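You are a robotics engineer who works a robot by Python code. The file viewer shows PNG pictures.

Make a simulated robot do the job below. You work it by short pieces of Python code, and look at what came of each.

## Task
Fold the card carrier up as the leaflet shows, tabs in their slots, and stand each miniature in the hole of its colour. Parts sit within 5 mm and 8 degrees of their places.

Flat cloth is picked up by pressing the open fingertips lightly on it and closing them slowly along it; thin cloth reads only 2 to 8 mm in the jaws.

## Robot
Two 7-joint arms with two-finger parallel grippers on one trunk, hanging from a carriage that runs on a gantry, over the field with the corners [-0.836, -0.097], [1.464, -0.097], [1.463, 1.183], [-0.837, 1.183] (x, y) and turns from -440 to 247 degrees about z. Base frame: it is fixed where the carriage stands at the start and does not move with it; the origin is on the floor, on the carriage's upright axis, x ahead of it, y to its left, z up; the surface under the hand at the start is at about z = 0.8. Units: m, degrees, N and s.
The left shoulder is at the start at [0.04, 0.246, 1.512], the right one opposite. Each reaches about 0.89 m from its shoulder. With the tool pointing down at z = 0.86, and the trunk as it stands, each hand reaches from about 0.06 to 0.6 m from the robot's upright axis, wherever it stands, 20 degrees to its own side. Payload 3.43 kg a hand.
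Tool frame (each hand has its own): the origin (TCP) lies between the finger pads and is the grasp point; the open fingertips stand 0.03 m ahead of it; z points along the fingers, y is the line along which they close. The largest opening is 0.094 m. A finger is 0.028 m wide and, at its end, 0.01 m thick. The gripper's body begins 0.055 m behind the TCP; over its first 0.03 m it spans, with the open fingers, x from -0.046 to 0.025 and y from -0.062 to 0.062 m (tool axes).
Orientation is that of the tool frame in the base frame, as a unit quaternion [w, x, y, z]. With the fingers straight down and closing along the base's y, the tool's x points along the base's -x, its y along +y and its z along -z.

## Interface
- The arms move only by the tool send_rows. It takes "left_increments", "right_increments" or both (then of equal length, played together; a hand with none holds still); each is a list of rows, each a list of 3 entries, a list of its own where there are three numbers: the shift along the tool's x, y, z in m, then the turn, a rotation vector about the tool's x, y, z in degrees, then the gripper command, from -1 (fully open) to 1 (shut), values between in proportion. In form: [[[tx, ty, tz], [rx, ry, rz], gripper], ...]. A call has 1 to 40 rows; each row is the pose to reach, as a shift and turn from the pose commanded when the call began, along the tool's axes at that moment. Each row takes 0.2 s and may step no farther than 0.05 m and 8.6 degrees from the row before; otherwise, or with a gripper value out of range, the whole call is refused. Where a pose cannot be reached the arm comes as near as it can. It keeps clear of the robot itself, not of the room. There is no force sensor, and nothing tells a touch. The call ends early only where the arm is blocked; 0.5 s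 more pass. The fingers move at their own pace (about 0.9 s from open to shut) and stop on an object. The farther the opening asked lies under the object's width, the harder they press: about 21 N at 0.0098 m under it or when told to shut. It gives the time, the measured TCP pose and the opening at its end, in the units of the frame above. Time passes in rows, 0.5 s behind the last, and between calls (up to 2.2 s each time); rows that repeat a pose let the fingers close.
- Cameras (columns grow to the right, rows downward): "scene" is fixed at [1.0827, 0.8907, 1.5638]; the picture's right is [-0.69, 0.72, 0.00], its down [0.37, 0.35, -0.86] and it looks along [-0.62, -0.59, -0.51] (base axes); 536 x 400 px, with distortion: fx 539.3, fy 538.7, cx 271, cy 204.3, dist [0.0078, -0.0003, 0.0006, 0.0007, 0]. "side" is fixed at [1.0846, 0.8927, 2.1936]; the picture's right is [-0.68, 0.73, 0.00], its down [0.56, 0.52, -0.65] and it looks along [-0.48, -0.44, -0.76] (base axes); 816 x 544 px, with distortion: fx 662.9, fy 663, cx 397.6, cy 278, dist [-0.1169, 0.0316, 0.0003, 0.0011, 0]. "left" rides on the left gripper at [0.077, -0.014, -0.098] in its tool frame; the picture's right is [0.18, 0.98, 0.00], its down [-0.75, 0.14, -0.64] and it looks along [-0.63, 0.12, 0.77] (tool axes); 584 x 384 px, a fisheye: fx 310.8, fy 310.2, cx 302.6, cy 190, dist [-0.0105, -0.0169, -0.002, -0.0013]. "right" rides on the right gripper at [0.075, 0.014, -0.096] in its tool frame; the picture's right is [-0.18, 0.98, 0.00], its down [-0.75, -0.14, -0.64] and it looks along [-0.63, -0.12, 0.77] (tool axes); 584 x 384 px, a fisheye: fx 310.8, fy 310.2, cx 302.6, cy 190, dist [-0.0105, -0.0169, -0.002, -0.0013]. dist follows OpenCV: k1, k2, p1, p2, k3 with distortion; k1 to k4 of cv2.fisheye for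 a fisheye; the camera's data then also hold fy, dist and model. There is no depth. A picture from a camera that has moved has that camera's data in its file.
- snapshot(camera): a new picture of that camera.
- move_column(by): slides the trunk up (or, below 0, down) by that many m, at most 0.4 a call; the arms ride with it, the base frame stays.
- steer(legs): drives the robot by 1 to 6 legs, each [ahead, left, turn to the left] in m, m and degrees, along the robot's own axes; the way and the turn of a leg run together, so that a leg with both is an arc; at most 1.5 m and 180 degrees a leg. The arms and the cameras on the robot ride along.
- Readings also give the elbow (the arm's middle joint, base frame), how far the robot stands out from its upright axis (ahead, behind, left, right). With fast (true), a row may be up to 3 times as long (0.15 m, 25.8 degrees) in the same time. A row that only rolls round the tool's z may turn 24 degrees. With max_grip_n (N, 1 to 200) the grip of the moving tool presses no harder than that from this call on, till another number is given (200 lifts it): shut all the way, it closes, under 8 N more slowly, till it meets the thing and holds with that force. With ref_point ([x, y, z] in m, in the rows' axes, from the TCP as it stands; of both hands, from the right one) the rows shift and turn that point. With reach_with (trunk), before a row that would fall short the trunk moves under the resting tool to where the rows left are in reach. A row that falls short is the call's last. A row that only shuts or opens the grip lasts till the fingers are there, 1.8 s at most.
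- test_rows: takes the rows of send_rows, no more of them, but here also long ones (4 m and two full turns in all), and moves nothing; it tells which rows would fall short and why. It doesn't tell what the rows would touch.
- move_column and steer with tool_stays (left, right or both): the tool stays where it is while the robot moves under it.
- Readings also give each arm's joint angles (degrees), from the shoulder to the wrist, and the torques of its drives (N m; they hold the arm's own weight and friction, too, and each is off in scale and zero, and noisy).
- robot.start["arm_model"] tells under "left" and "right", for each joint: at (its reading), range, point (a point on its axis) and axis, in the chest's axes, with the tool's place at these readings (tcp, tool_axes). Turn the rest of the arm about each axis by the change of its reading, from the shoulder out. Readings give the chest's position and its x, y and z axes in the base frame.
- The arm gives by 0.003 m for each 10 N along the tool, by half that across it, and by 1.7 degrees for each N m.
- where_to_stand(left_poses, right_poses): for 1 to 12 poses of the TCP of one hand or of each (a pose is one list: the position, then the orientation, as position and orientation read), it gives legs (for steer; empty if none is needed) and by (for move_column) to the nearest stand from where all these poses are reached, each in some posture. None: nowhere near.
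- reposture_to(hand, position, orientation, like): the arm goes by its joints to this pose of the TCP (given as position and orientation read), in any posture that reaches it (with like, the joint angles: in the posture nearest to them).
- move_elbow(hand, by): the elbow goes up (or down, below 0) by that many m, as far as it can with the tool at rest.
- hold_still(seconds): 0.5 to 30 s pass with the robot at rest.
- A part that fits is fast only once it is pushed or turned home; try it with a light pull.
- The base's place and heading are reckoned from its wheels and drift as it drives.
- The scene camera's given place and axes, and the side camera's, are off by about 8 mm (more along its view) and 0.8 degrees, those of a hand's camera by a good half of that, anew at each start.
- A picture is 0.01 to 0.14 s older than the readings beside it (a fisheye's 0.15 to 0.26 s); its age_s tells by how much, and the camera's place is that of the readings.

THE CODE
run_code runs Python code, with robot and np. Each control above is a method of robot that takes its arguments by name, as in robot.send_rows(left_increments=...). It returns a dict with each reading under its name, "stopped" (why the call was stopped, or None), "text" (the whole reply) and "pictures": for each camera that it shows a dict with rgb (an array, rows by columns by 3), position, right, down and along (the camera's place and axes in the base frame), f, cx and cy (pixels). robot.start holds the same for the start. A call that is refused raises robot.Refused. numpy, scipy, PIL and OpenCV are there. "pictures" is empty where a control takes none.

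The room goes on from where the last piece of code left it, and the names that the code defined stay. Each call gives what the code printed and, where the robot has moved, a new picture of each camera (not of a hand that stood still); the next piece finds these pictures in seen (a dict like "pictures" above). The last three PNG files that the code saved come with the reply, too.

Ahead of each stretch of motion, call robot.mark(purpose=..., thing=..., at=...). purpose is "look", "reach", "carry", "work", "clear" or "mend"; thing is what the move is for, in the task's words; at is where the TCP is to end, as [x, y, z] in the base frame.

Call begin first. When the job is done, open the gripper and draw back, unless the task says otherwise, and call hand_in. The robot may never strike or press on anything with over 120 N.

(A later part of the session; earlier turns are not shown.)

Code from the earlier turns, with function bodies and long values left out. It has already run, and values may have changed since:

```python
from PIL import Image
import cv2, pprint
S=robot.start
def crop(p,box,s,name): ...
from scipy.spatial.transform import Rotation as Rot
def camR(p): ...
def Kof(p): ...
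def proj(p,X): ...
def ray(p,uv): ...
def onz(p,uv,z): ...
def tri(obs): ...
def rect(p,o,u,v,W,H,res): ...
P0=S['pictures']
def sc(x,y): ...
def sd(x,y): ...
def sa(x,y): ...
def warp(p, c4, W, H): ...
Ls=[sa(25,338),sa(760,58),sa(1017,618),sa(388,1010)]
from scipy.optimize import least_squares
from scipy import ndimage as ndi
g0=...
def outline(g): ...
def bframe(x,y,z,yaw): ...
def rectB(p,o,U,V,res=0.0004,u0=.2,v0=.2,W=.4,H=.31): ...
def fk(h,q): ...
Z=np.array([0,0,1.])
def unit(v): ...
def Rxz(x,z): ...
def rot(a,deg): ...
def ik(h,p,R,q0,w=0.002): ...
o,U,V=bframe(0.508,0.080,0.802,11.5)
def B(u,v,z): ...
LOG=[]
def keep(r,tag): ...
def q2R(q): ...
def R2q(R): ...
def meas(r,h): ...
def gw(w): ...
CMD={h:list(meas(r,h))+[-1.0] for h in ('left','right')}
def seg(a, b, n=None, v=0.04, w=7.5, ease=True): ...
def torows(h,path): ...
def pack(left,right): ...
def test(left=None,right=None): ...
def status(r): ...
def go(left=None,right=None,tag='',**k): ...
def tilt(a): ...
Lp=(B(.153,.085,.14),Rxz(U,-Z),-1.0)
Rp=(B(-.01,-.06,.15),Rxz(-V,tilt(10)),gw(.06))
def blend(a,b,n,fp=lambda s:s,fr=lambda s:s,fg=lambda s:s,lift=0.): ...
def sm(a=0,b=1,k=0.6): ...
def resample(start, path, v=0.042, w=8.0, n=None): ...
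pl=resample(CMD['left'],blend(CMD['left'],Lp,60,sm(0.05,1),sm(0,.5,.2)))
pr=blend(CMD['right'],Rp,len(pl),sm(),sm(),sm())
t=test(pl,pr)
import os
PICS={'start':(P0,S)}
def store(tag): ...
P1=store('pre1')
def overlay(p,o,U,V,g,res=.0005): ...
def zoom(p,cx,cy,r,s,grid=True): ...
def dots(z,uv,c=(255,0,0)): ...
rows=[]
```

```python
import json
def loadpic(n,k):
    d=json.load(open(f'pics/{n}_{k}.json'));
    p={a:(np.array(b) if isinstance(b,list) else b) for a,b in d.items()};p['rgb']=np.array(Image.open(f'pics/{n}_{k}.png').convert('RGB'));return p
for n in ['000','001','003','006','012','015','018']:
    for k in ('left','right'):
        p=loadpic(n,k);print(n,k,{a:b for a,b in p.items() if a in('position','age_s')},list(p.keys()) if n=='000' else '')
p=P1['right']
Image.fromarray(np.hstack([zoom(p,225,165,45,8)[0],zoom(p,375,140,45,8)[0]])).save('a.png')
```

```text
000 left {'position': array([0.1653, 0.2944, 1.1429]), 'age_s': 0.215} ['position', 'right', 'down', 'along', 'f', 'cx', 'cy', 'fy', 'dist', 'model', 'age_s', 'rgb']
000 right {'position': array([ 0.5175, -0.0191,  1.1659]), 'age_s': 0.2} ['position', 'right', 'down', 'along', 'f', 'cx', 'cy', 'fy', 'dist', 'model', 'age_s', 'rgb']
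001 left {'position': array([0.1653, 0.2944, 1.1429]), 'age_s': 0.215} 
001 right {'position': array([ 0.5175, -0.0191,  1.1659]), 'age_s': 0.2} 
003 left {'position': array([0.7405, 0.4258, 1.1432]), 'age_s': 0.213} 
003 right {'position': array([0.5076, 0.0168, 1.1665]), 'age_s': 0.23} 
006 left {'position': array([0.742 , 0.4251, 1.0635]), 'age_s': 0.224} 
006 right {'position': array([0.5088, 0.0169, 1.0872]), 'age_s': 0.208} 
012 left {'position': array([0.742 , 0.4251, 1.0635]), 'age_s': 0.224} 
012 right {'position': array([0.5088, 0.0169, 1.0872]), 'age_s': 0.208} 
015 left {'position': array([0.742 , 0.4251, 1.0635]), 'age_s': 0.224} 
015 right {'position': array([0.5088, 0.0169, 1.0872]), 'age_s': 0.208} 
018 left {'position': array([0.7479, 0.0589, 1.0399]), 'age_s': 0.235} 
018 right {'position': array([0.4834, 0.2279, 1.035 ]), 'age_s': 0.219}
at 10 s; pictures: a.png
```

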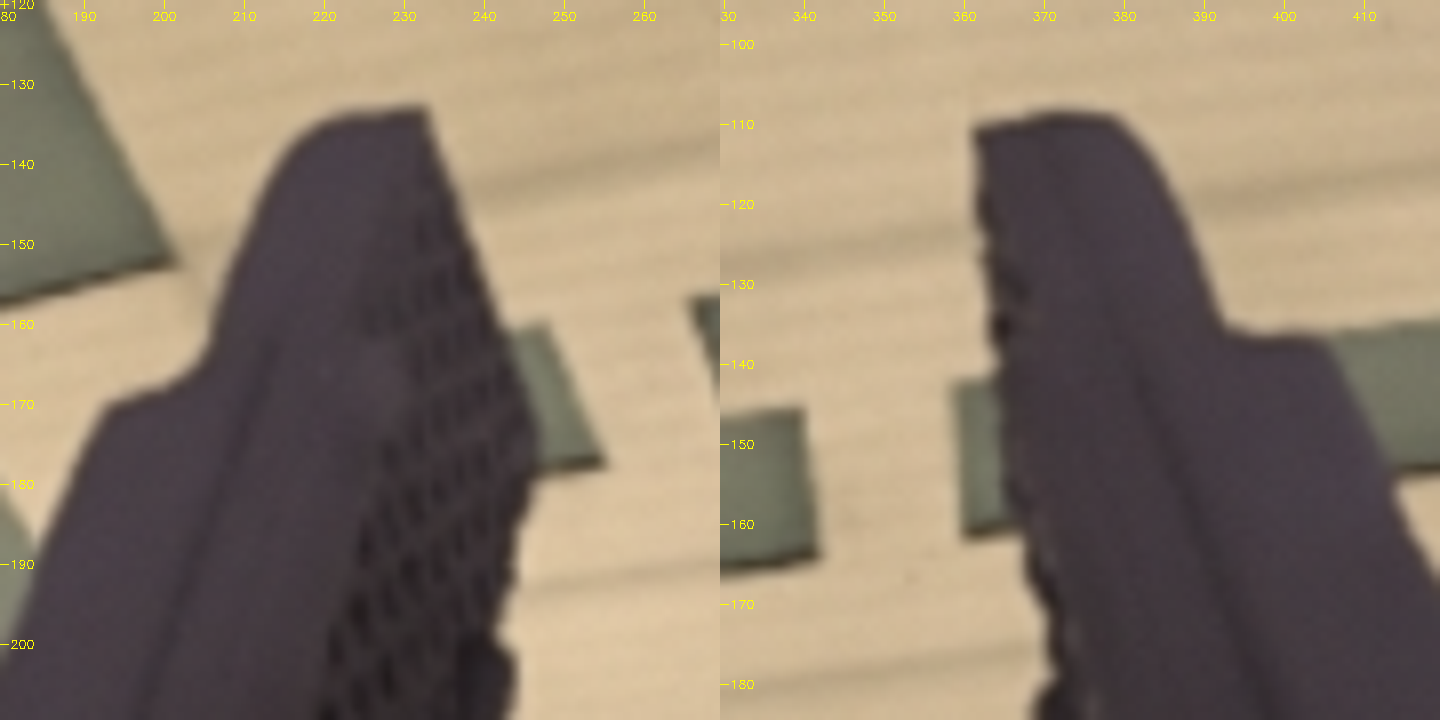

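```python
def ortho(M): u,s,vt=np.linalg.svd(M);return u@vt
MN={'left':(np.array([0.0767,-0.0140,-0.098]),ortho(np.array([[.184,.983,0],[-.7548,.1417,-.6404],[-.6295,.118,.768]]))),
    'right':(np.array([0.075,0.0138,-0.0963]),ortho(np.array([[-.184,.983,0],[-.7548,-.1417,-.6404],[-.6295,-.118,.768]])))}
def tcp_est(p,r,h):
    a,Ra=meas(r,h);Rb=camR(p).T@MN[h][1];R=ortho(Ra+Rb)
    b=p['position']-R@MN[h][0]
    return (a+b)/2,R
def cam_at(p,h,t,R,m):
    C=Rot.from_rotvec(m[3:]).as_matrix()@MN[h][1]@R.T
    q=dict(p);q['position']=t+R@(MN[h][0]+m[:3]);q['right'],q['down'],q['along']=C;return q
def cam_fix(p,m):
    C=Rot.from_rotvec(m[3:]).as_matrix()@camR(p)
    q=dict(p);q['position']=p['position']+m[:3];q['right'],q['down'],q['along']=C;return q
def outline(g):
    G=type('G',(),g); a=G.Lb/2;b=G.L/2; v1=G.Hw;v2=v1+G.Wt;v3=v2+G.Hf;vm=(v1+v2)/2;e=b+G.He
    half=[(0,-G.Wb),(a,-G.Wb),(a,G.vb),(b,G.vb),(b,vm-G.Wr/2),(e,vm-G.We/2),(e,vm-G.tw/2),(e+G.tl,vm-G.tw/2),(e+G.tl,vm+G.tw/2),(e,vm+G.tw/2),(e,vm+G.We/2),(b,vm+G.Wr/2),(b,v3),(G.tu+G.tw/2,v3),(G.tu+G.tw/2,v3+G.tl),(G.tu-G.tw/2,v3+G.tl),(G.tu-G.tw/2,v3),(0,v3)]
    out=[np.array(half+[(-x,y) for x,y in half[::-1][1:-1]])]
    def box(cx,cy,w,h): return np.array([(cx-w/2,cy-h/2),(cx-w/2,cy+h/2),(cx+w/2,cy+h/2),(cx+w/2,cy-h/2)])
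    for i in range(-2,3): out.append(box(i*G.hp,vm,G.hs,G.hs))
    for s in (-1,1):
        out.append(box(s*G.tu,-G.sv,G.sl,G.sw)); out.append(box(s*G.su,-G.sev,G.sw,G.sl))
    return out
g0.update(Wr=.074,We=.070,vb=0.,L=.259,Lb=.281,su=.13,tu=.069,hp=.0495,Wb=.090,sv=.079,Hw=.045,Wt=.077,Hf=.044,He=.043)
FREE=['Lb','Wb','L','Hw','Hf','He','We','Wr','tl','tw','tu','hs','hp','sl','sw','sv','su','sev']
def edges(g):
    A=[];Bq=[]
    for pl in outline(g): A.append(pl);Bq.append(np.roll(pl,-1,0))
    return np.vstack(A),np.vstack(Bq)
A_,B_=edges(g0);SI=[];SS=[]
for i,(a,b) in enumerate(zip(A_,B_)):
    Ln=np.linalg.norm(b-a)
    if Ln<.008: continue
    n=max(2,int(Ln/.005))
    for s in np.linspace(.003/Ln,1-.003/Ln,n): SI.append(i);SS.append(s)
SI=np.array(SI);SS=np.array(SS)
def samples(g,pose):
    a,b=edges(g);q=a[SI]+(b-a)[SI]*SS[:,None];d=(b-a)[SI];d/=np.linalg.norm(d,axis=1)[:,None];n=np.c_[d[:,1],-d[:,0]]
    o_,U_,V_=bframe(*pose);E=np.array([U_,V_]);return o_+q@E,d@E,n@E
def samp(im,uv):
    return np.stack([ndi.map_coordinates(im[...,c].astype(float),[uv[...,1],uv[...,0]],order=3 if False else 1,mode='nearest') for c in range(3)],-1)
def findedges(c,X,D,N,rng):
    uv=proj(c,X);t=proj(c,X+D*1e-4)-uv;t/=np.linalg.norm(t,axis=1)[:,None];n=np.c_[-t[:,1],t[:,0]]
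    n*=np.sign(np.sum(n*(proj(c,X+N*1e-4)-uv),1))[:,None]
    s=np.arange(-rng-4,rng+4.01,.25);H,W=c['rgb'].shape[:2]
    pr=sum(samp(c['rgb'],uv[:,None]+n[:,None]*s[None,:,None]+t[:,None]*k) for k in(-1,0,1))/3
    Lm=pr[...,0]*.6+pr[...,1]*.4;G=-ndi.gaussian_filter1d(Lm,2.5,axis=1,order=1)*4
    Gs=G.copy();Gs[:,np.abs(s)>rng]=0;j=np.argmax(Gs*np.exp(-.5*(s/(1.5*rng))**2),1);i=np.arange(len(j))
    for _ in range(3):
        j=np.where(G[i,j+1]>G[i,j],j+1,np.where(G[i,j-1]>G[i,j],j-1,j))
    den=G[i,j-1]-2*G[i,j]+G[i,j+1];off=s[j]+.25*np.clip(.5*(G[i,j-1]-G[i,j+1])/np.where(den==0,1,den),-1,1)
    ins=pr[i,j-9];out=pr[i,j+11];out2=pr[i,j+6]
    ok=(G[i,j]>12)&(ins[:,0]>140)&(ins[:,0]-ins[:,2]>25)&(out[:,1]-out[:,2]>6)&(out2[:,1]-out2[:,2]>4)&(uv[:,0]>6)&(uv[:,0]<W-6)&(uv[:,1]>4)&(uv[:,1]<H-6)&(np.abs(off)<rng)
    ok&=((X-c['position'])@camR(c)[2]>0)
    return np.where(ok)[0],(uv+n*off[:,None])[ok],n[ok]
TIP=[('left',.0941,(1,-1),(191.2,103.5)),('left',.0941,(-1,-1),(191.8,151)),('left',.0941,(1,1),(386.8,134.3)),('left',.0941,(-1,1),(370.6,176.8)),
('right',.0942,(1,-1),(206.2,138.0)),('right',.0942,(-1,-1),(222.6,177.8)),('right',.0942,(1,1),(390.3,106.8)),('right',.0942,(-1,1),(392.3,152)),
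('right',.06,(1,-1),(232.9,132.6)),('right',.06,(-1,-1),(246.8,174)),('right',.06,(1,1),(361.1,110.5))]
SH=[]
for h in('left','right'):
    for n,r_,old in [('000',S,1),('003',LOG[0]['r'],0),('006',LOG[1]['r'],0),('018',LOG[2]['r'],0)]:
        p=loadpic(n,h);t,R=tcp_est(p,r_,h);SH.append(dict(h=h,p=p,t=t,R=R,old=old,d=np.zeros(6)))
for k in('scene','side'): SH.append(dict(h=k,p=P0[k],old=0,d=np.zeros(6)))
ST=dict(m={k:np.zeros(6) for k in('left','right','scene','side')},pose=np.array([.505,.092,.808,11.5]),g=dict(g0),drift=np.zeros(3),fw=.0135)
def shotcam(s,st,d=None):
    if s['h'] in('scene','side'): return cam_fix(s['p'],st['m'][s['h']])
    d=s['d'] if d is None else d
    t=s['t']+d[:3];R=Rot.from_rotvec(d[3:]).as_matrix()@s['R']
    if s['old']:
        Q=Rot.from_rotvec([0,0,st['drift'][2]]).as_matrix();t=Q@t+np.r_[st['drift'][:2],0];R=Q@R
    return cam_at(s['p'],s['h'],t,R,st['m'][s['h']])
def packst():
    return np.r_[np.concatenate([ST['m'][k] for k in ST['m']]),ST['pose'],[ST['g'][k] for k in FREE],ST['drift'],ST['fw'],np.concatenate([s['d'] for s in SH])]
def unp(x):
    st=dict(m={k:x[6*i:6*i+6] for i,k in enumerate(ST['m'])},pose=x[24:28],g=dict(ST['g']));n=28
    for k in FREE: st['g'][k]=x[n];n+=1
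    st['drift']=x[n:n+3];st['fw']=x[n+3];return st,x[n+4:].reshape(-1,6)
EXTRA=[]
def BA(rng,useedges=True):
    X,D,N=samples(ST['g'],ST['pose'])
    obs=[findedges(shotcam(s,ST),X,D,N,rng) if useedges else ([],np.zeros((0,2)),np.zeros((0,2))) for s in SH]
    x0=packst();pose0=ST['pose'].copy()
    def f(x,rep=False):
        st,ds=unp(x);X,_,_=samples(st['g'],st['pose']);res=[]
        for s,d,(i,uv,n) in zip(SH,ds,obs):
            if len(i):
                e=np.sum((proj(shotcam(s,st,d),X[i])-uv)*n,1)
                if rep: print(s['h'],len(i),'med',np.round(np.median(np.abs(e)),2),np.round(d[:3]*1000,1),np.round(np.degrees(d[3:]),2))
                sg=max(.4,rng/4);e=e/sg;res.append(np.sign(e)*np.sqrt(np.log1p(e*e))*.6)
            res.append(d/np.r_[[.0005]*3,[.0015]*3])
        for h,w,(a,b),uv in TIP:
            e=(proj(cam_at(P0[h],h,np.zeros(3),np.eye(3),st['m'][h]),[a*st['fw'],b*w/2,.03])[0]-uv)
            if rep: print(np.round(e,1),end='')
            res.append(e/.5)
        for k in st['m']: res.append(st['m'][k]/(np.r_[[.004]*3,[.007]*3] if k in('left','right') else np.r_[[.012]*3,[.014]*3]))
        res+=[st['drift']/[.006,.006,.008],[(st['fw']-.0135)/.001],(st['pose']-pose0)/[.05,.05,.05,10],[(st['g'][k]-g0[k])/.004 for k in FREE]]
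        for fn in EXTRA: res.append(np.atleast_1d(fn(st)))
        return np.concatenate(res)
    sol=least_squares(f,x0,x_scale='jac',max_nfev=25);st,ds=unp(sol.x);ST.update(st)
    for s,d in zip(SH,ds): s['d']=d.copy()
    return f,sol
BA(1,False);print(ST['m'])
o,U,V=bframe(*ST['pose'])
Image.fromarray(np.vstack([np.hstack([overlay(shotcam(SH[i],ST),o,U,V,ST['g'],.001) for i in row]) for row in([0,1,2,3,8],[4,5,6,7,9])])).save('a.png')
```

```text
{'left': array([-0.0003,  0.0071, -0.0006, -0.0008, -0.0032, -0.003 ]), 'right': array([ 0.0045,  0.0014, -0.0066,  0.0013, -0.0063, -0.0007]), 'scene': array([ 0., -0.,  0.,  0.,  0., -0.]), 'side': array([ 0., -0., -0., -0., -0.,  0.])}
at 10 s; pictures: a.png
```

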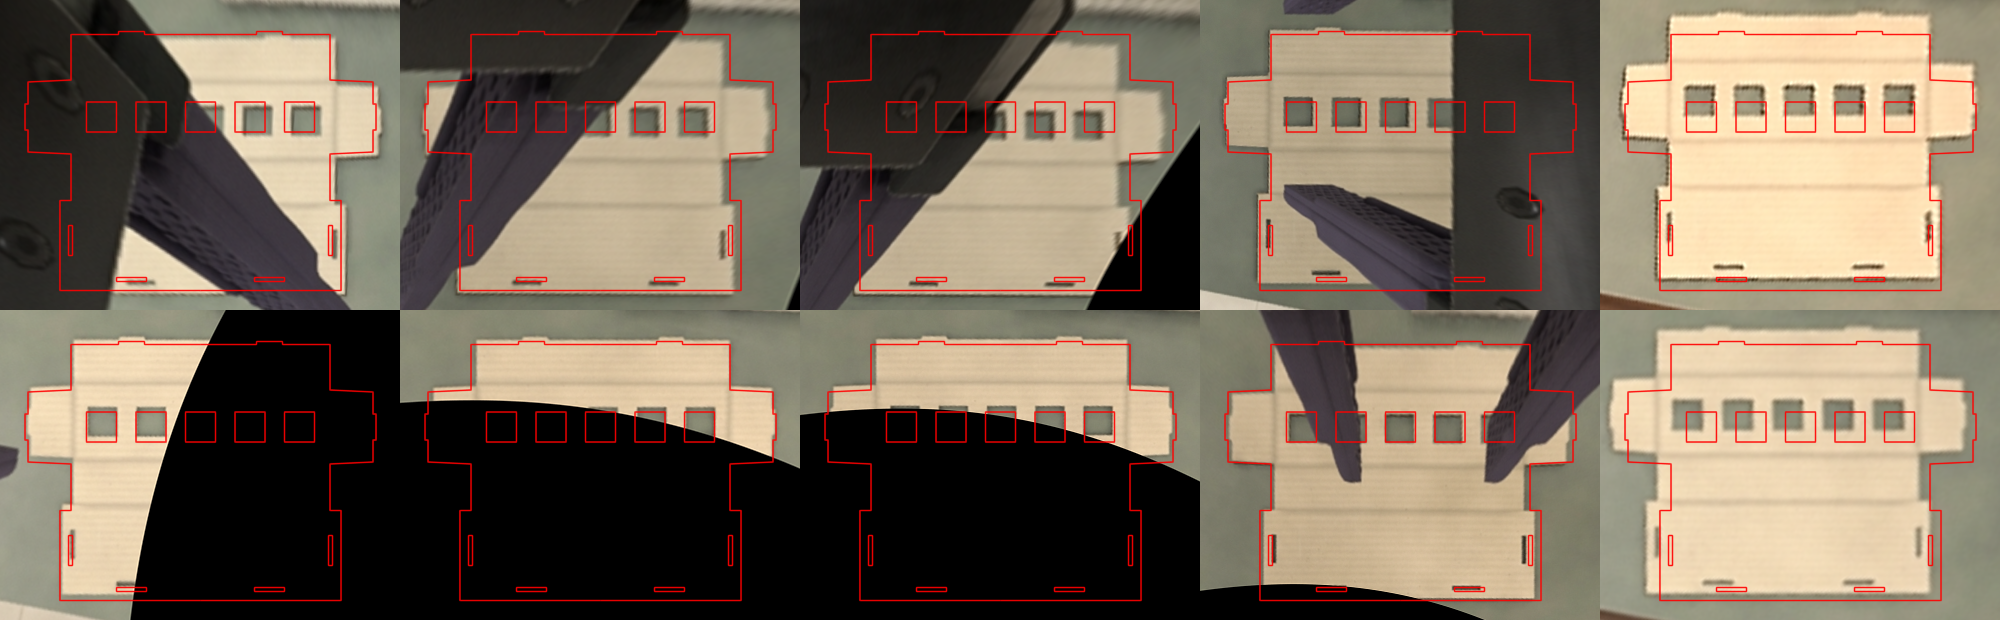

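```python
ST['pose']=np.array([.505,.090,.803,11.5])
ST['m']['scene'][:3]=[-.002,.008,0];ST['m']['side'][:3]=[-.012,.004,0]
for rg in (9,7,5,3,2,2): f,sol=BA(rg)
f(sol.x,True);print();print(ST['m'],ST['pose'],ST['drift'],ST['fw']);print({k:round(v*1000,1) for k,v in ST['g'].items()})
C=np.linalg.inv(sol.jac.T@sol.jac);print('sd',np.sqrt(np.diag(C))[:30])
o,U,V=bframe(*ST['pose'])
Image.fromarray(np.vstack([np.hstack([overlay(shotcam(SH[i],ST),o,U,V,ST['g'],.001) for i in row]) for row in([0,1,2,3,8],[4,5,6,7,9])])).save('a.png')
Image.fromarray(np.hstack([overlay(shotcam(SH[i],ST),o,U,V,ST['g'],.0004) for i in (3,7)])).save('b.png')
```

```text
left 206 med 0.09 [ 0.2 -0.3  0. ] [ 0.01 -0.01 -0.04]
left 249 med 0.07 [-0.  -0.1  0. ] [-0.01  0.01  0.02]
left 187 med 0.05 [-0.1  0.   0.2] [-0.06  0.05 -0.01]
left 238 med 0.11 [ 0.7 -0.5 -0.9] [-0.06 -0.07  0.04]
right 170 med 0.06 [-0.3  0.3 -0.1] [0.02 0.03 0.02]
right 120 med 0.09 [ 0.8 -0.3  0.1] [-0.04 -0.12 -0.04]
right 149 med 0.08 [-0.3  0.4  0.5] [ 0.05  0.03 -0.04]
right 278 med 0.09 [-1.1  0.5  0.2] [-0.03  0.12 -0.01]
scene 408 med 0.06 [0. 0. 0.] [0. 0. 0.]
side 408 med 0.06 [0. 0. 0.] [0. 0. 0.]
[-0.1  0.3][-0.3 -0.2][0.4 0.2][0. 0.][-1.7  0.2][-1.4  0.5][ 1.2 -0. ][0.7 0.1][ 2.6 -0.8][ 3.3 -0.5][-4.3  0.7]
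{'left': array([ 0.0002,  0.0064,  0.0001,  0.0048, -0.0067, -0.0029]), 'right': array([ 0.0049,  0.0021, -0.007 ,  0.0027, -0.0024, -0.0012]), 'scene': array([ 0.0026,  0.0008, -0.004 ,  0.003 , -0.0088,  0.0012]), 'side': array([-0.009 , -0.0132, -0.0189, -0.    , -0.0079, -0.002 ])} [ 0.5051  0.0872  0.7998 11.2321] [-0.0014 -0.0024  0.0005] 0.013253832873050693
{'Lb': np.float64(281.0), 'Wb': np.float64(91.3), 'L': np.float64(259.0), 'Hw': np.float64(46.5), 'Wt': 77.0, 'Hf': np.float64(45.4), 'He': np.float64(43.9), 'We': np.float64(69.7), 'tl': np.float64(2.9), 'tw': np.float64(26.0), 'tu': np.float64(69.0), 'hs': np.float64(30.4), 'hp': np.float64(49.8), 'sl': np.float64(30.0), 'sw': np.float64(4.7), 'sv': np.float64(80.6), 'su': np.float64(129.8), 'sev': np.float64(40.0), 'hv': 39.0, 'Wr': np.float64(73.7), 'vb': 0.0}
sd [0.0003 0.0003 0.0003 0.0014 0.0013 0.0012 0.0003 0.0003 0.0003 0.0017 0.0019 0.0011 0.0029 0.0022 0.0039 0.0024 0.0026 0.0017 0.005  0.0043 0.0056 0.0035
 0.003  0.0021 0.0004 0.0005 0.0005 0.0785 0.0004 0.0003]
at 10 s; pictures: a.png, b.png
```

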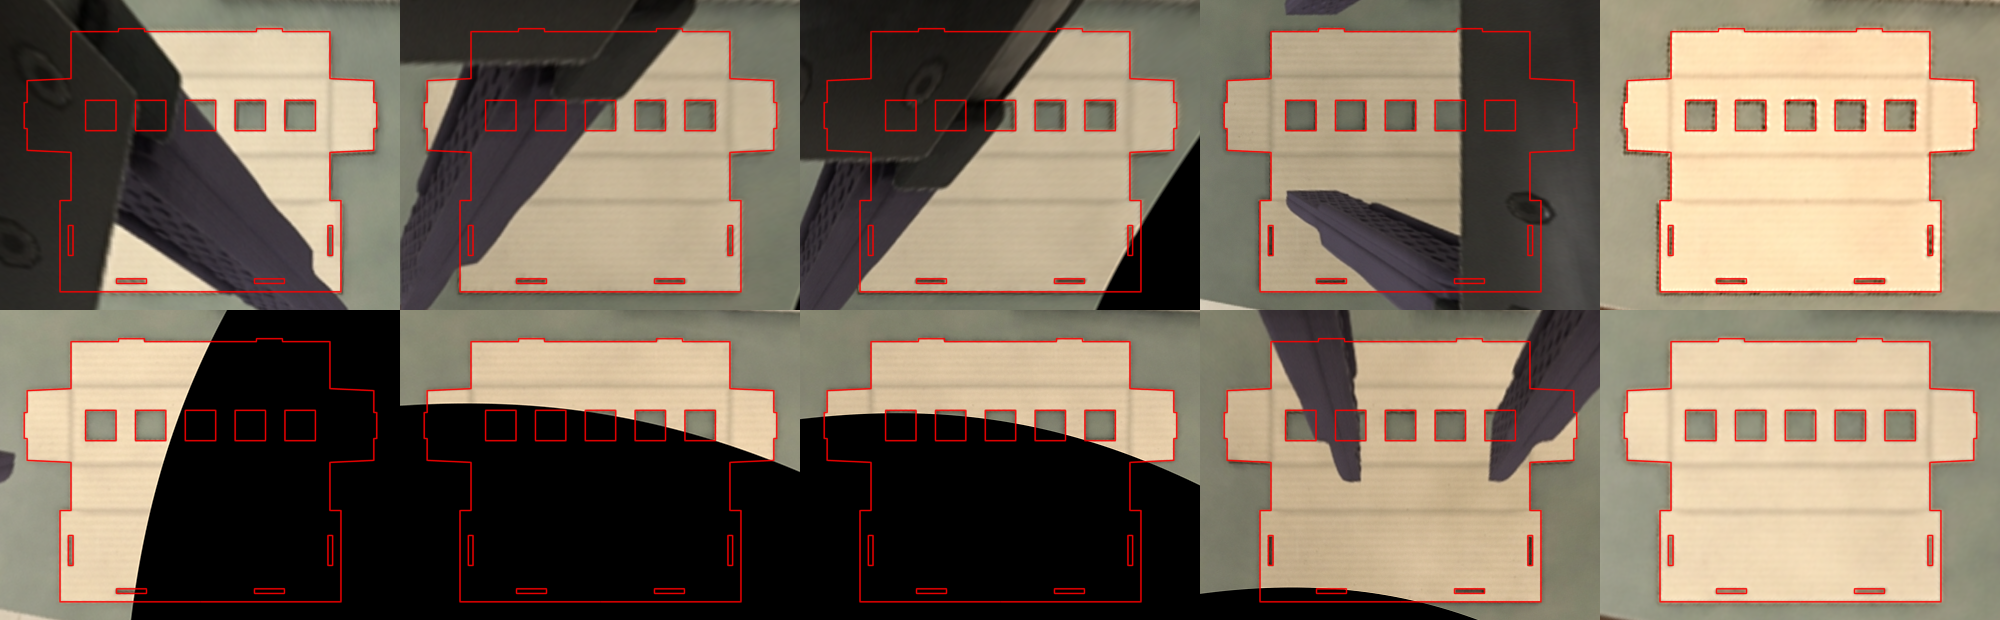

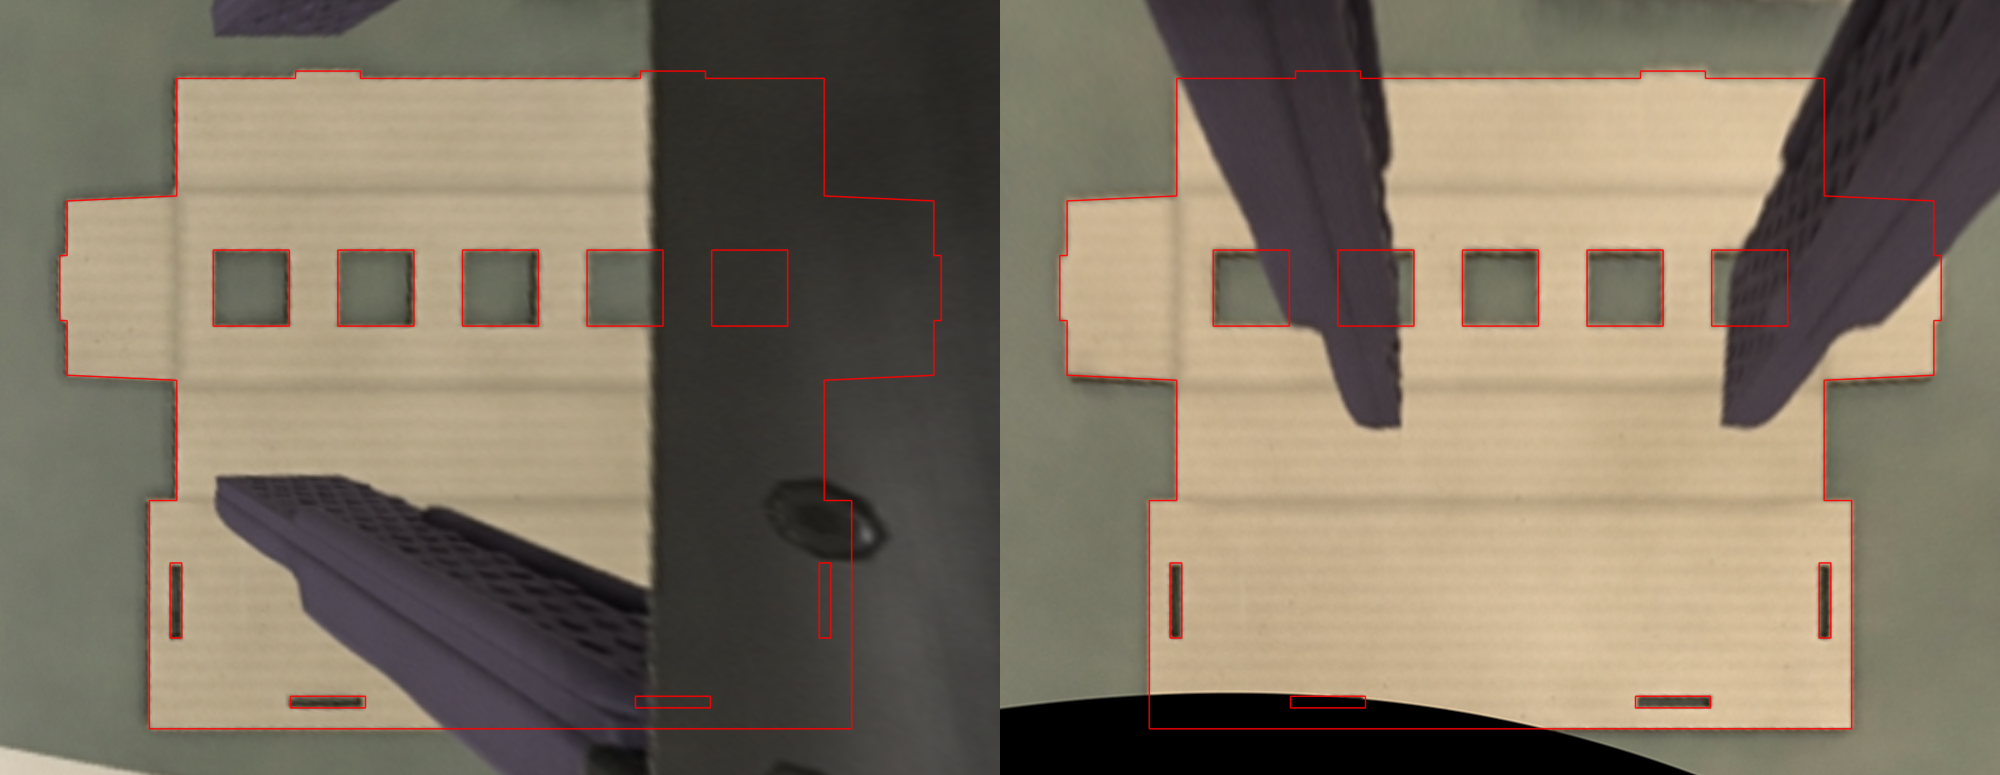

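```python
TIP=TIP[:8]
for rg in (2,2): f,sol=BA(rg)
f(sol.x,True);print();print(ST['m'],ST['pose'],ST['drift'],ST['fw']);print({k:round(float(v)*1000,1) for k,v in ST['g'].items()})
o,U,V=bframe(*ST['pose'])
def shotpose(s): return s['t']+s['d'][:3],Rot.from_rotvec(s['d'][3:]).as_matrix()@s['R']
for i in (3,7):
    s=SH[i];t,R=shotpose(s);h=s['h'];print(h,(t-CMD[h][0])*1000,np.degrees(Rot.from_matrix(R@CMD[h][1].T).as_rotvec()))
    CMD[h][0]=t;CMD[h][1]=R
def toB(X): return (np.array(X)-o)@np.array([U,V,Z]).T
def tipto(X,R,off=(0,0,.03)): return X-R@np.array(off)
RL=Rxz(U,-Z);Lg=tipto(B(.153,.085,-.002),RL)
RR=Rxz(-V,tilt(42));Rg=tipto(B(-.03,-.052,0),RR,(.0135,0,.03))
pl=seg(CMD['left'],(Lg+Z*.012,RL,-1.),n=8);pr=seg(CMD['right'],(Rg+Z*.012,RR,CMD['right'][2]),n=8)
def arc(p,R,c,ax,a0,a1,g,step=6):
    n=int(np.ceil(abs(a1-a0)/step));return [(c+rot(ax,a)@(p-c),rot(ax,a)@R,g) for a in np.linspace(a0,a1,n+1)[1:]]
AX=np.cross(V,Z);print(AX,U)
test(pl+arc(Lg,RL,B(0,0,-.001),AX,0,100,-1.),pr)
```

```text
left 206 med 0.1 [ 0.2 -0.2  0. ] [ 0.02  0.01 -0.03]
left 250 med 0.07 [0.2 0.  0. ] [ 0.01 -0.    0.01]
left 187 med 0.05 [-0.1 -0.   0.2] [-0.05  0.04 -0.02]
left 239 med 0.1 [ 0.5 -0.1 -0.3] [-0.04 -0.02  0.03]
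right 169 med 0.05 [-0.2  0.2 -0.2] [0.01 0.02 0.02]
right 120 med 0.08 [ 0.8 -0.3 -0. ] [-0.05 -0.13 -0.04]
right 149 med 0.06 [-0.4  0.4  0.3] [ 0.04  0.03 -0.03]
right 279 med 0.09 [-0.9  0.1 -0.1] [-0.02  0.1   0.01]
scene 408 med 0.06 [0. 0. 0.] [0. 0. 0.]
side 408 med 0.06 [0. 0. 0.] [0. 0. 0.]
[0.1 0.2][-0. -0.][ 0.1 -0.1][-0.2  0. ][0.  0.1][0.2 0.1][0.2 0. ][-0.2 -0.1]
{'left': array([ 0.0007,  0.0067, -0.0002,  0.006 , -0.0043, -0.0033]), 'right': array([ 0.0061,  0.0025, -0.009 ,  0.0033,  0.0002, -0.0022]), 'scene': array([ 0.0044,  0.0011, -0.0022,  0.0029, -0.0106,  0.0002]), 'side': array([-0.007 , -0.0128, -0.0168, -0.0002, -0.0093, -0.0034])} [ 0.5048  0.0881  0.8012 11.1175] [-0.001  -0.0012  0.0005] 0.013388283635818093
{'Lb': 281.2, 'Wb': 91.4, 'L': 259.2, 'Hw': 46.5, 'Wt': 77.0, 'Hf': 45.4, 'He': 43.9, 'We': 69.7, 'tl': 2.9, 'tw': 26.0, 'tu': 69.0, 'hs': 30.4, 'hp': 49.9, 'sl': 30.0, 'sw': 4.6, 'sv': 80.7, 'su': 129.9, 'sev': 40.0, 'hv': 39.0, 'Wr': 73.7, 'vb': 0.0}
left [ 0.9878  2.0628 -0.0737] [-0.1648  0.0879 -0.0276]
right [ 0.2525 -0.5208  0.1784] [ 0.057  -0.0565 -0.2526]
[-0.9812 -0.1928  0.    ] [0.9812 0.1928 0.    ]
every row is in reach
at 10 s; pictures: scene, side
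```

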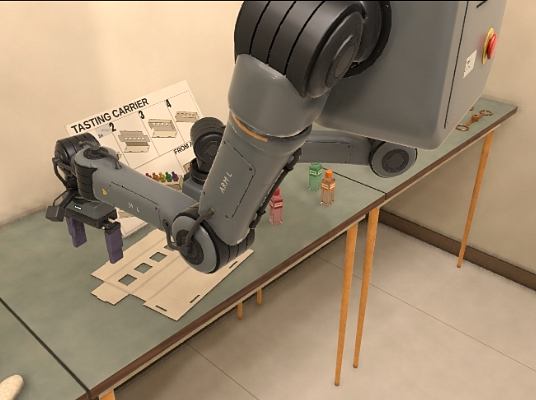

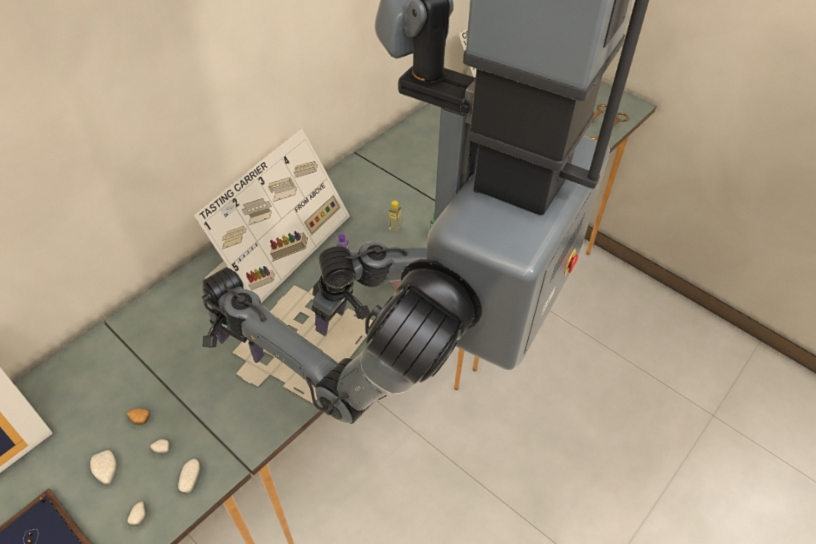

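```python
robot.mark(purpose="reach",thing="card carrier's end flap and base",at=(Lg+Z*.012).tolist())
r=go(pl,pr,'pre2')
def snap(tag,cams=('left','right','scene','side')):
    P={}
    for k in cams:
        s=robot.snapshot(camera=k);P[k]=s['pictures'][k]
    PICS[tag]=(P,LOG[-1]['r']);return P
P2=snap('pre2')
for h in('left','right'):
    t,R=tcp_est(P2[h],r,h);SH.append(dict(h=h,p=P2[h],t=t,R=R,old=0,d=np.zeros(6)))
for rg in (5,3,2): f,sol=BA(rg)
f(sol.x,True);print();print(ST['m'],ST['pose'],ST['drift'],ST['fw']);print({k:round(float(v)*1000,1) for k,v in ST['g'].items()})
o,U,V=bframe(*ST['pose'])
for s in SH[-2:]:
    t,R=shotpose(s);h=s['h'];print(h,(t-CMD[h][0])*1000,np.degrees(Rot.from_matrix(R@CMD[h][1].T).as_rotvec()))
    w=r[h+'_width']/2
    print(toB([t+R@np.array([x,y,.03]) for x in(.0134,-.0134) for y in(-w,w)])*1000)
```

```text
left p [0.6704 0.0337 0.8421] err mm [-0.9 -0.5  0.9] rot [ 0.1  0.  -0.1] w 0.0941 q [22.3, -3.0, -11.5, 56.6, -8.6, -79.0, -70.6] tq [15.58, -2.58, 0.63, 8.78, -0.08, -0.08, -0.01]
right p [0.4632 0.1426 0.8436] err mm [-0.2 -0.6 -0.9] rot [-0.1 -0.   0.2] w 0.06 q [31.2, 20.9, -104.5, 87.0, 39.1, -64.6, 68.4] tq [11.43, -1.3, 3.73, 5.49, 0.86, 0.13, -0.18]
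t 11.9 stopped None chest [0.4203, 0.5261, 1.433]
["left joints allow a turn about the tool's z of: [240.0, -100.0]", "right joints allow a turn about the tool's z of: [180.0, -360.0]"]
left 206 med 0.11 [ 0.1 -0.3  0. ] [ 0.02  0.03 -0.05]
left 250 med 0.07 [ 0.1 -0.1  0.1] [-0.   -0.01  0.01]
left 186 med 0.06 [-0.1 -0.2  0.3] [-0.06  0.04 -0.02]
left 239 med 0.1 [ 0.4 -0.  -0.1] [-0.04 -0.    0.01]
right 170 med 0.07 [-0.1  0.2 -0.3] [-0.    0.    0.02]
right 120 med 0.08 [ 0.9 -0.7 -0. ] [-0.09 -0.13 -0.04]
right 149 med 0.06 [-0.3  0.1  0.2] [ 0.01  0.03 -0.04]
right 278 med 0.1 [-0.8 -0.1  0.2] [-0.14  0.09  0.01]
scene 408 med 0.06 [-0. -0.  0.] [ 0.  0. -0.]
side 408 med 0.06 [ 0.  0. -0.] [-0.  0. -0.]
left 130 med 0.08 [-0.2  0.2 -0.2] [ 0.02 -0.    0.03]
right 296 med 0.15 [ 0.1  0.8 -0.3] [0.22 0.02 0.03]
[0.2 0.2][ 0.  -0.1][ 0.3 -0.2][-0.1 -0. ][0.1 0. ][0.2 0.1][-0.  -0.1][-0.3 -0.2]
{'left': array([ 0.0006,  0.0068, -0.0002,  0.0061, -0.0039, -0.0031]), 'right': array([ 0.0058,  0.0025, -0.0095, -0.0003,  0.0001, -0.0025]), 'scene': array([ 0.0043, -0.0001, -0.0025,  0.0029, -0.011 ,  0.0002]), 'side': array([-0.007 , -0.0142, -0.0179, -0.0002, -0.0098, -0.0035])} [ 0.505   0.0883  0.8018 11.1007] [-0.0001 -0.0011  0.0006] 0.013378670237342
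{'Lb': 280.9, 'Wb': 91.3, 'L': 258.9, 'Hw': 46.4, 'Wt': 77.0, 'Hf': 45.3, 'He': 43.8, 'We': 69.7, 'tl': 2.9, 'tw': 26.0, 'tu': 69.0, 'hs': 30.3, 'hp': 49.8, 'sl': 30.0, 'sw': 4.5, 'sv': 80.5, 'su': 129.7, 'sev': 40.1, 'hv': 39.0, 'Wr': 73.6, 'vb': 0.0}
left [-1.406  -0.8228  1.0308] [ 0.1027  0.059  -0.0743]
[[164.6982  38.5614  10.4853]
 [164.6038 132.6611  10.3011]
 [137.8982  38.5345  10.5031]
 [137.8038 132.6343  10.319 ]]
right [ 0.3274 -0.4102 -0.9015] [ 0.1009 -0.0611  0.2309]
[[-59.9047 -51.2045  10.4797]
 [  0.0947 -51.4639  10.563 ]
 [-59.8433 -31.261   28.3821]
 [  0.1561 -31.5205  28.4654]]
at 12 s; pictures: scene, right, left, side
```

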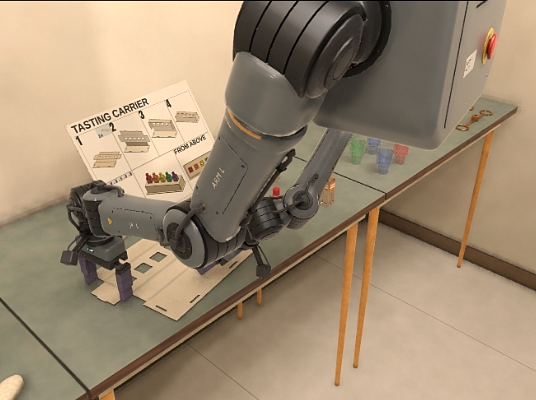

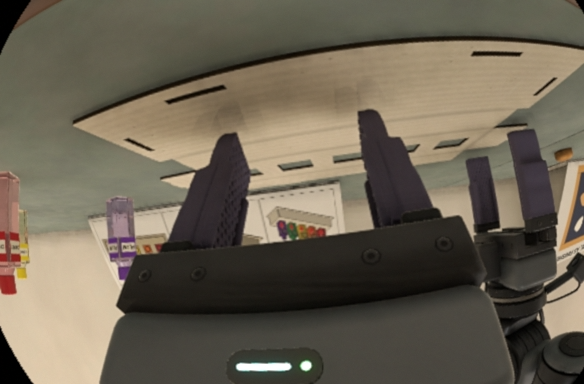

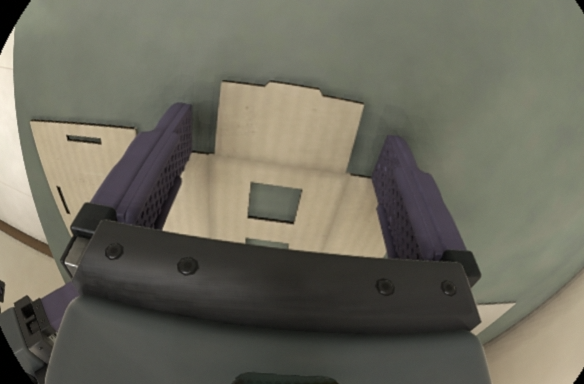

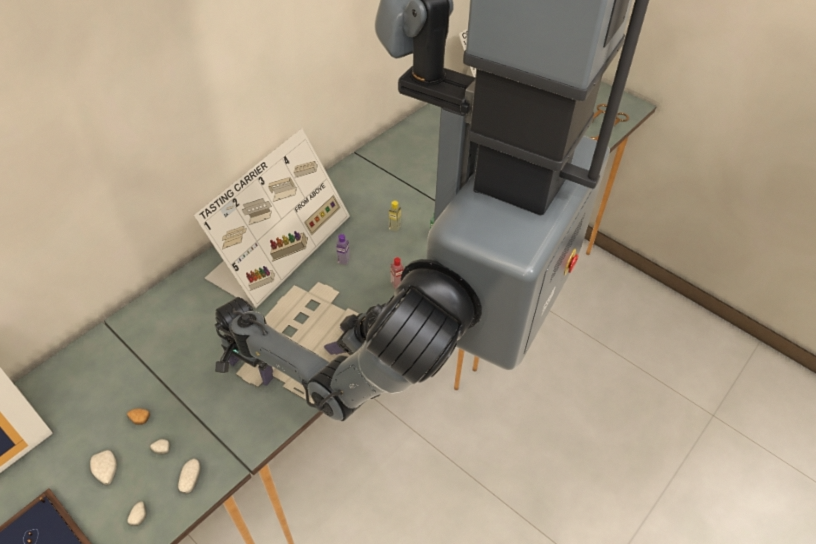

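```python
c=shotcam(SH[-1],ST)
im=rect(c,B(0.0,-.0913,.008),-U,-Z,.1,.016,.0001)
pr_=im[:,200:800].mean(1)
for i in range(60,130,3): print(round(8-i*.1,1),np.round(pr_[i]))
Image.fromarray(im).save('a.png')
print(r['right_elbow'],r['left_elbow'])
```

```text
2.0 [128. 110.  86.]
1.7 [128. 110.  86.]
1.4 [129. 112.  88.]
1.1 [130. 113.  89.]
0.8 [127. 111.  89.]
0.5 [114. 100.  79.]
0.2 [90. 77. 59.]
-0.1 [62. 50. 35.]
-0.4 [39. 29. 16.]
-0.7 [25. 17.  6.]
-1.0 [20. 13.  4.]
-1.3 [18. 11.  4.]
-1.6 [17. 11.  4.]
-1.9 [18. 14.  7.]
-2.2 [26. 22. 15.]
-2.5 [38. 35. 27.]
-2.8 [49. 47. 38.]
-3.1 [54. 53. 44.]
-3.4 [56. 55. 46.]
-3.7 [57. 56. 46.]
-4.0 [57. 57. 47.]
-4.3 [58. 58. 47.]
-4.6 [60. 60. 49.]
-4.9 [62. 61. 50.]
[0.1302, 0.2622, 1.1456] [0.6756, 0.3777, 1.1332]
at 12 s; pictures: a.png
```

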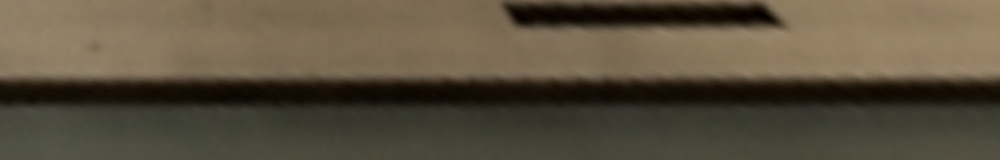

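```python
TH=.0025
for s in SH[-2:]:
    t,R=shotpose(s);h=s['h'];CMD[h][0]=t;CMD[h][1]=R
RL=Rxz(U,-Z);Lg=tipto(B(.1485,.085,-TH-.0008),RL)
RR=Rxz(-V,tilt(42));Rg=tipto(B(-.03,-.052,-.0022),RR,(.0135,0,.03))
pl=seg(CMD['left'],(Lg,RL,-1.),n=3);pr=seg(CMD['right'],(Rg,RR,CMD['right'][2]),n=3)
pl+=[(Lg,RL,1.)]
robot.mark(purpose="reach",thing="card carrier's end flap and base",at=Lg.tolist())
r=go(pl,pr,'pinch',max_grip_n=8)
P3=snap('pinch',('left','right'))
def tipsB(h,t,R,w): return toB([t+R@np.array([x,y,.03]) for x in(.0134,-.0134) for y in(-w/2,w/2)])*1000
def locate(p,h,r,g=None):
    t,R=tcp_est(p,r,h);X,D,N=samples(ST['g'],ST['pose']);d=np.zeros(6)
    mk=lambda d:cam_at(p,h,t+d[:3],Rot.from_rotvec(d[3:]).as_matrix()@R,ST['m'][h])
    for rg in(4,2,2):
        i,uv,n=findedges(mk(d),X,D,N,rg)
        d=least_squares(lambda d:np.r_[np.sum((proj(mk(d),X[i])-uv)*n,1)/.4,d/np.r_[[.002]*3,[.003]*3]],d,loss='soft_l1',x_scale=.001).x
    print(h,len(i),d*1000)
    return t+d[:3],Rot.from_rotvec(d[3:]).as_matrix()@R
for h in('left','right'):
    t,R=locate(P3[h],h,r);print(tipsB(h,t,R,r[h+'_width']))
```

```text
left p [0.6664 0.0314 0.831 ] err mm [-0.6 -2.1  2.5] rot [0.1 0.  0. ] w 0.0724 q [23.2, -3.1, -12.1, 53.4, -8.2, -76.5, -70.4] tq [13.41, -2.48, 0.38, 6.06, -0.08, 0.02, -0.08]
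right p [0.4636 0.1423 0.8346] err mm [ 0.  -1.1  3.7] rot [-0.2  0.   0.1] w 0.0598 q [30.3, 20.2, -104.3, 84.9, 39.0, -63.3, 68.8] tq [8.95, -0.6, 1.92, 4.38, -0.07, 0.09, -0.01]
t 14.3 stopped None chest [0.4202, 0.5256, 1.433]
["left joints allow a turn about the tool's z of: [230.0, -90.0]", "right joints allow a turn about the tool's z of: [170.0, -360.0]"]
left 112 [ 0.7821  2.2615  0.2559 -2.1782 -1.3191  8.85  ]
[[162.7519  48.3224  -0.954 ]
 [163.444  120.719   -0.8536]
 [135.9532  48.5785  -0.9516]
 [136.6453 120.9752  -0.8512]]
right 269 [-0.5147  1.0001 -0.809  -2.9718 -1.5849  8.9821]
[[-60.9728 -51.8275   0.8175]
 [ -1.1756 -52.4018   0.8406]
 [-60.7901 -32.07    18.924 ]
 [ -0.9929 -32.6442  18.9471]]
at 14 s; pictures: scene, right, left, side
```

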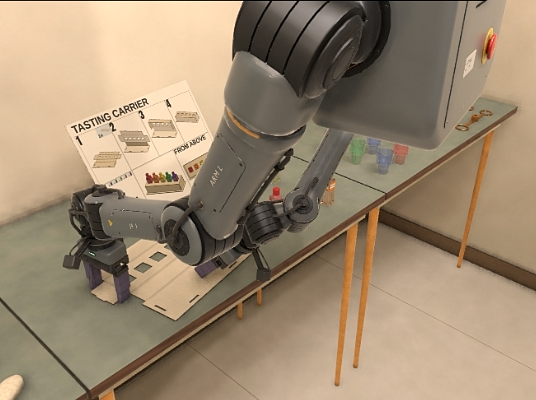

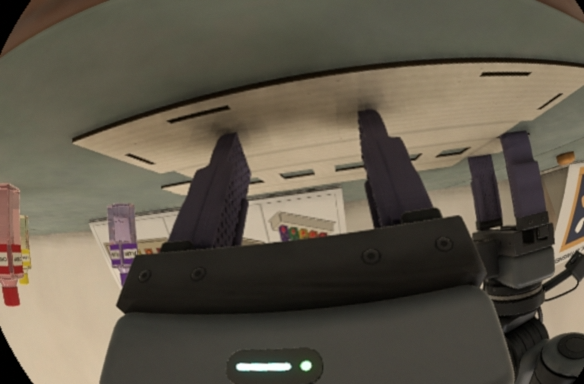

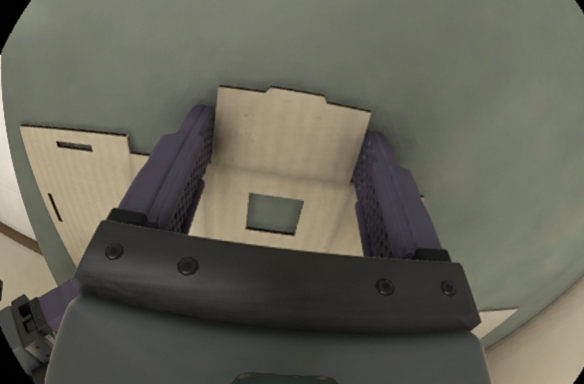

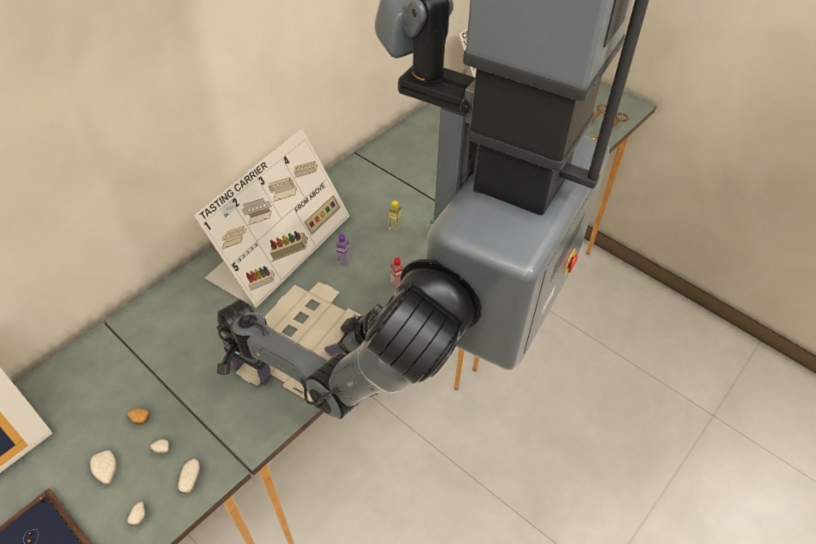

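```python
def fitpose(P,r,mask=None,hs=('left','right')):
    est={h:tcp_est(P[h],r,h) for h in hs};pose=ST['pose'].copy();x=np.r_[pose,np.zeros(6*len(hs))]
    def mk(x,j):
        h=hs[j];d=x[4+6*j:10+6*j];t,R=est[h];return cam_at(P[h],h,t+d[:3],Rot.from_rotvec(d[3:]).as_matrix()@R,ST['m'][h])
    for rg in(5,3,2):
        X,D,N=samples(ST['g'],x[:4]);ob=[findedges(mk(x,j),X,D,N,rg) for j in range(len(hs))]
        def f(x):
            X,_,_=samples(ST['g'],x[:4])
            return np.concatenate([np.sum((proj(mk(x,j),X[i])-uv)*n,1)/.4 for j,(i,uv,n) in enumerate(ob)]+[x[4:]/np.tile(np.r_[[.0005]*3,[.0015]*3],len(hs)),[(x[2]-pose[2])/.0003]])
        x=least_squares(f,x,loss='soft_l1',x_scale='jac').x
    return x[:4],{h:(est[h][0]+x[4+6*j:7+6*j],Rot.from_rotvec(x[7+6*j:10+6*j]).as_matrix()@est[h][1]) for j,h in enumerate(hs)}
pose,act=fitpose(P3,r);print(pose,ST['pose'])
POSE0=ST['pose'].copy();ST['pose']=pose;o,U,V=bframe(*pose);AX=-U
for h in act: print(h,(act[h][0]-CMD[h][0])*1000,tipsB(h,*act[h],r[h+'_width']))
La=CMD['left'][0].copy();La[2]=act['left'][0][2];La[:2]=(La[:2]+act['left'][0][:2])/2
HC=B(0,0,-TH/2)
pl=arc(La,RL,HC,AX,0,24,1.,step=4)
robot.mark(purpose="work",thing="card carrier: raise the wall",at=pl[-1][0].tolist())
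r=go(pl,None,'raise1')
```

```text
[ 0.5048  0.0872  0.8019 10.5983] [ 0.505   0.0883  0.8018 11.1007]
left [ 0.4695 -1.9268  2.3554] [[162.702   48.3263  -1.0632]
 [163.3907 120.723   -1.0002]
 [135.9032  48.5812  -1.0492]
 [136.5919 120.9779  -0.9863]]
right [-0.8869 -0.4932  2.9554] [[-60.9759 -51.8268   0.82  ]
 [ -1.1787 -52.405    0.8432]
 [-60.7918 -32.0685  18.9258]
 [ -0.9946 -32.6468  18.9489]]
left p [0.6662 0.0503 0.8613] err mm [ 2.5 -1.4 -0.9] rot [ 0.1 -0.1  0.2] w 0.0724 q [6.2, 6.3, -23.6, 81.4, 2.6, -62.6, -68.5] tq [12.76, -2.74, 1.38, 9.92, 0.01, 0.44, -0.05]
right p [0.4623 0.1435 0.8349] err mm [-1.3  0.1  4. ] rot [-0.2  0.   0.1] w 0.0598 q [30.4, 20.2, -104.4, 85.0, 39.0, -63.3, 68.7] tq [7.84, -0.53, 2.09, 3.67, 0.1, -0.04, 0.03]
t 16.1 stopped None chest [0.4194, 0.5271, 1.432]
["left joints allow a turn about the tool's z of: [240.0, -60.0]"]
at 16 s; pictures: scene, left, side
```

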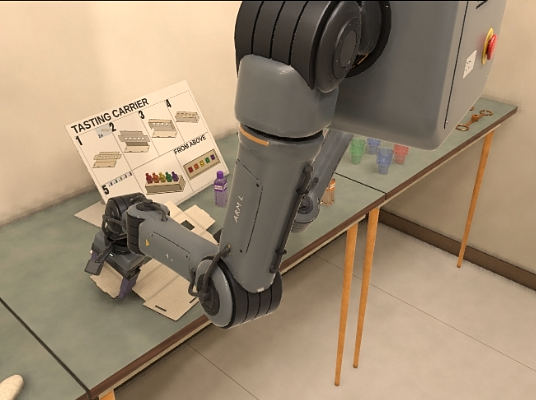

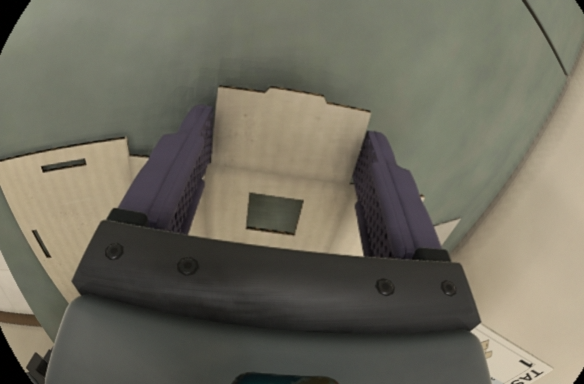

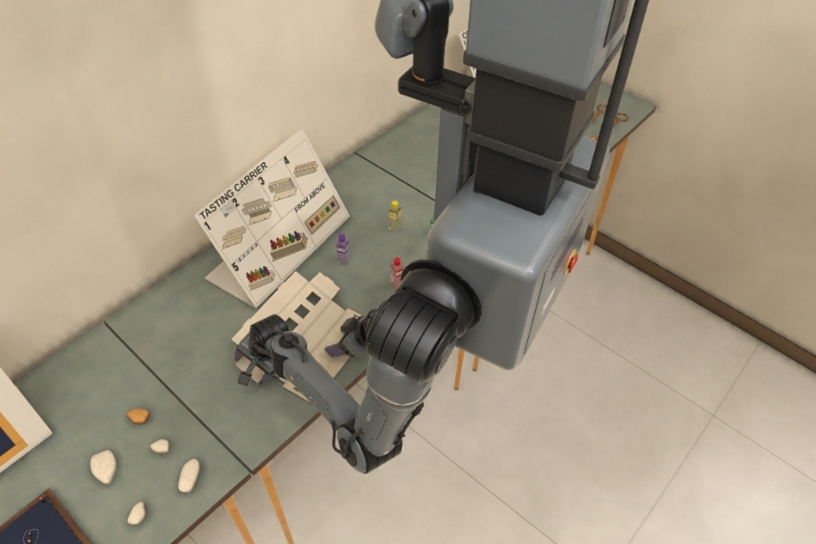

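```python
pl=arc(La,RL,HC,AX,24,100,1.,step=5)
t=test(pl)
if 'short' not in t['text']:
    robot.mark(purpose="work",thing="card carrier: raise the wall",at=pl[-1][0].tolist())
    r=go(pl,None,'raise2');P4=snap('raise2')
    Image.fromarray(np.vstack([cv2.resize(P4[k]['rgb'][:280],None,fx=2.5,fy=2.5,interpolation=cv2.INTER_CUBIC) for k in ('left','right')])).save('c.png')
```

```text
every row is in reach
left p [0.6426 0.1569 0.8774] err mm [-1.2 -1.4 -0.3] rot [-0.1  0.  -0. ] w 0.0149 q [-8.0, 3.5, -39.7, 55.7, 54.6, 42.0, -57.1] tq [3.74, -1.94, -0.1, 5.93, 0.97, 0.91, -0.07]
right p [0.4623 0.1434 0.8348] err mm [-1.3 -0.   3.9] rot [-0.2  0.   0.1] w 0.0598 q [30.4, 20.2, -104.4, 85.0, 39.0, -63.3, 68.7] tq [8.44, 0.49, 2.16, 4.36, 0.06, -0.1, 0.13]
t 19.9 stopped None chest [0.4193, 0.527, 1.432]
["left joints allow a turn about the tool's z of: [140.0, -190.0]"]
at 20 s; pictures: scene, left, side, c.png
```

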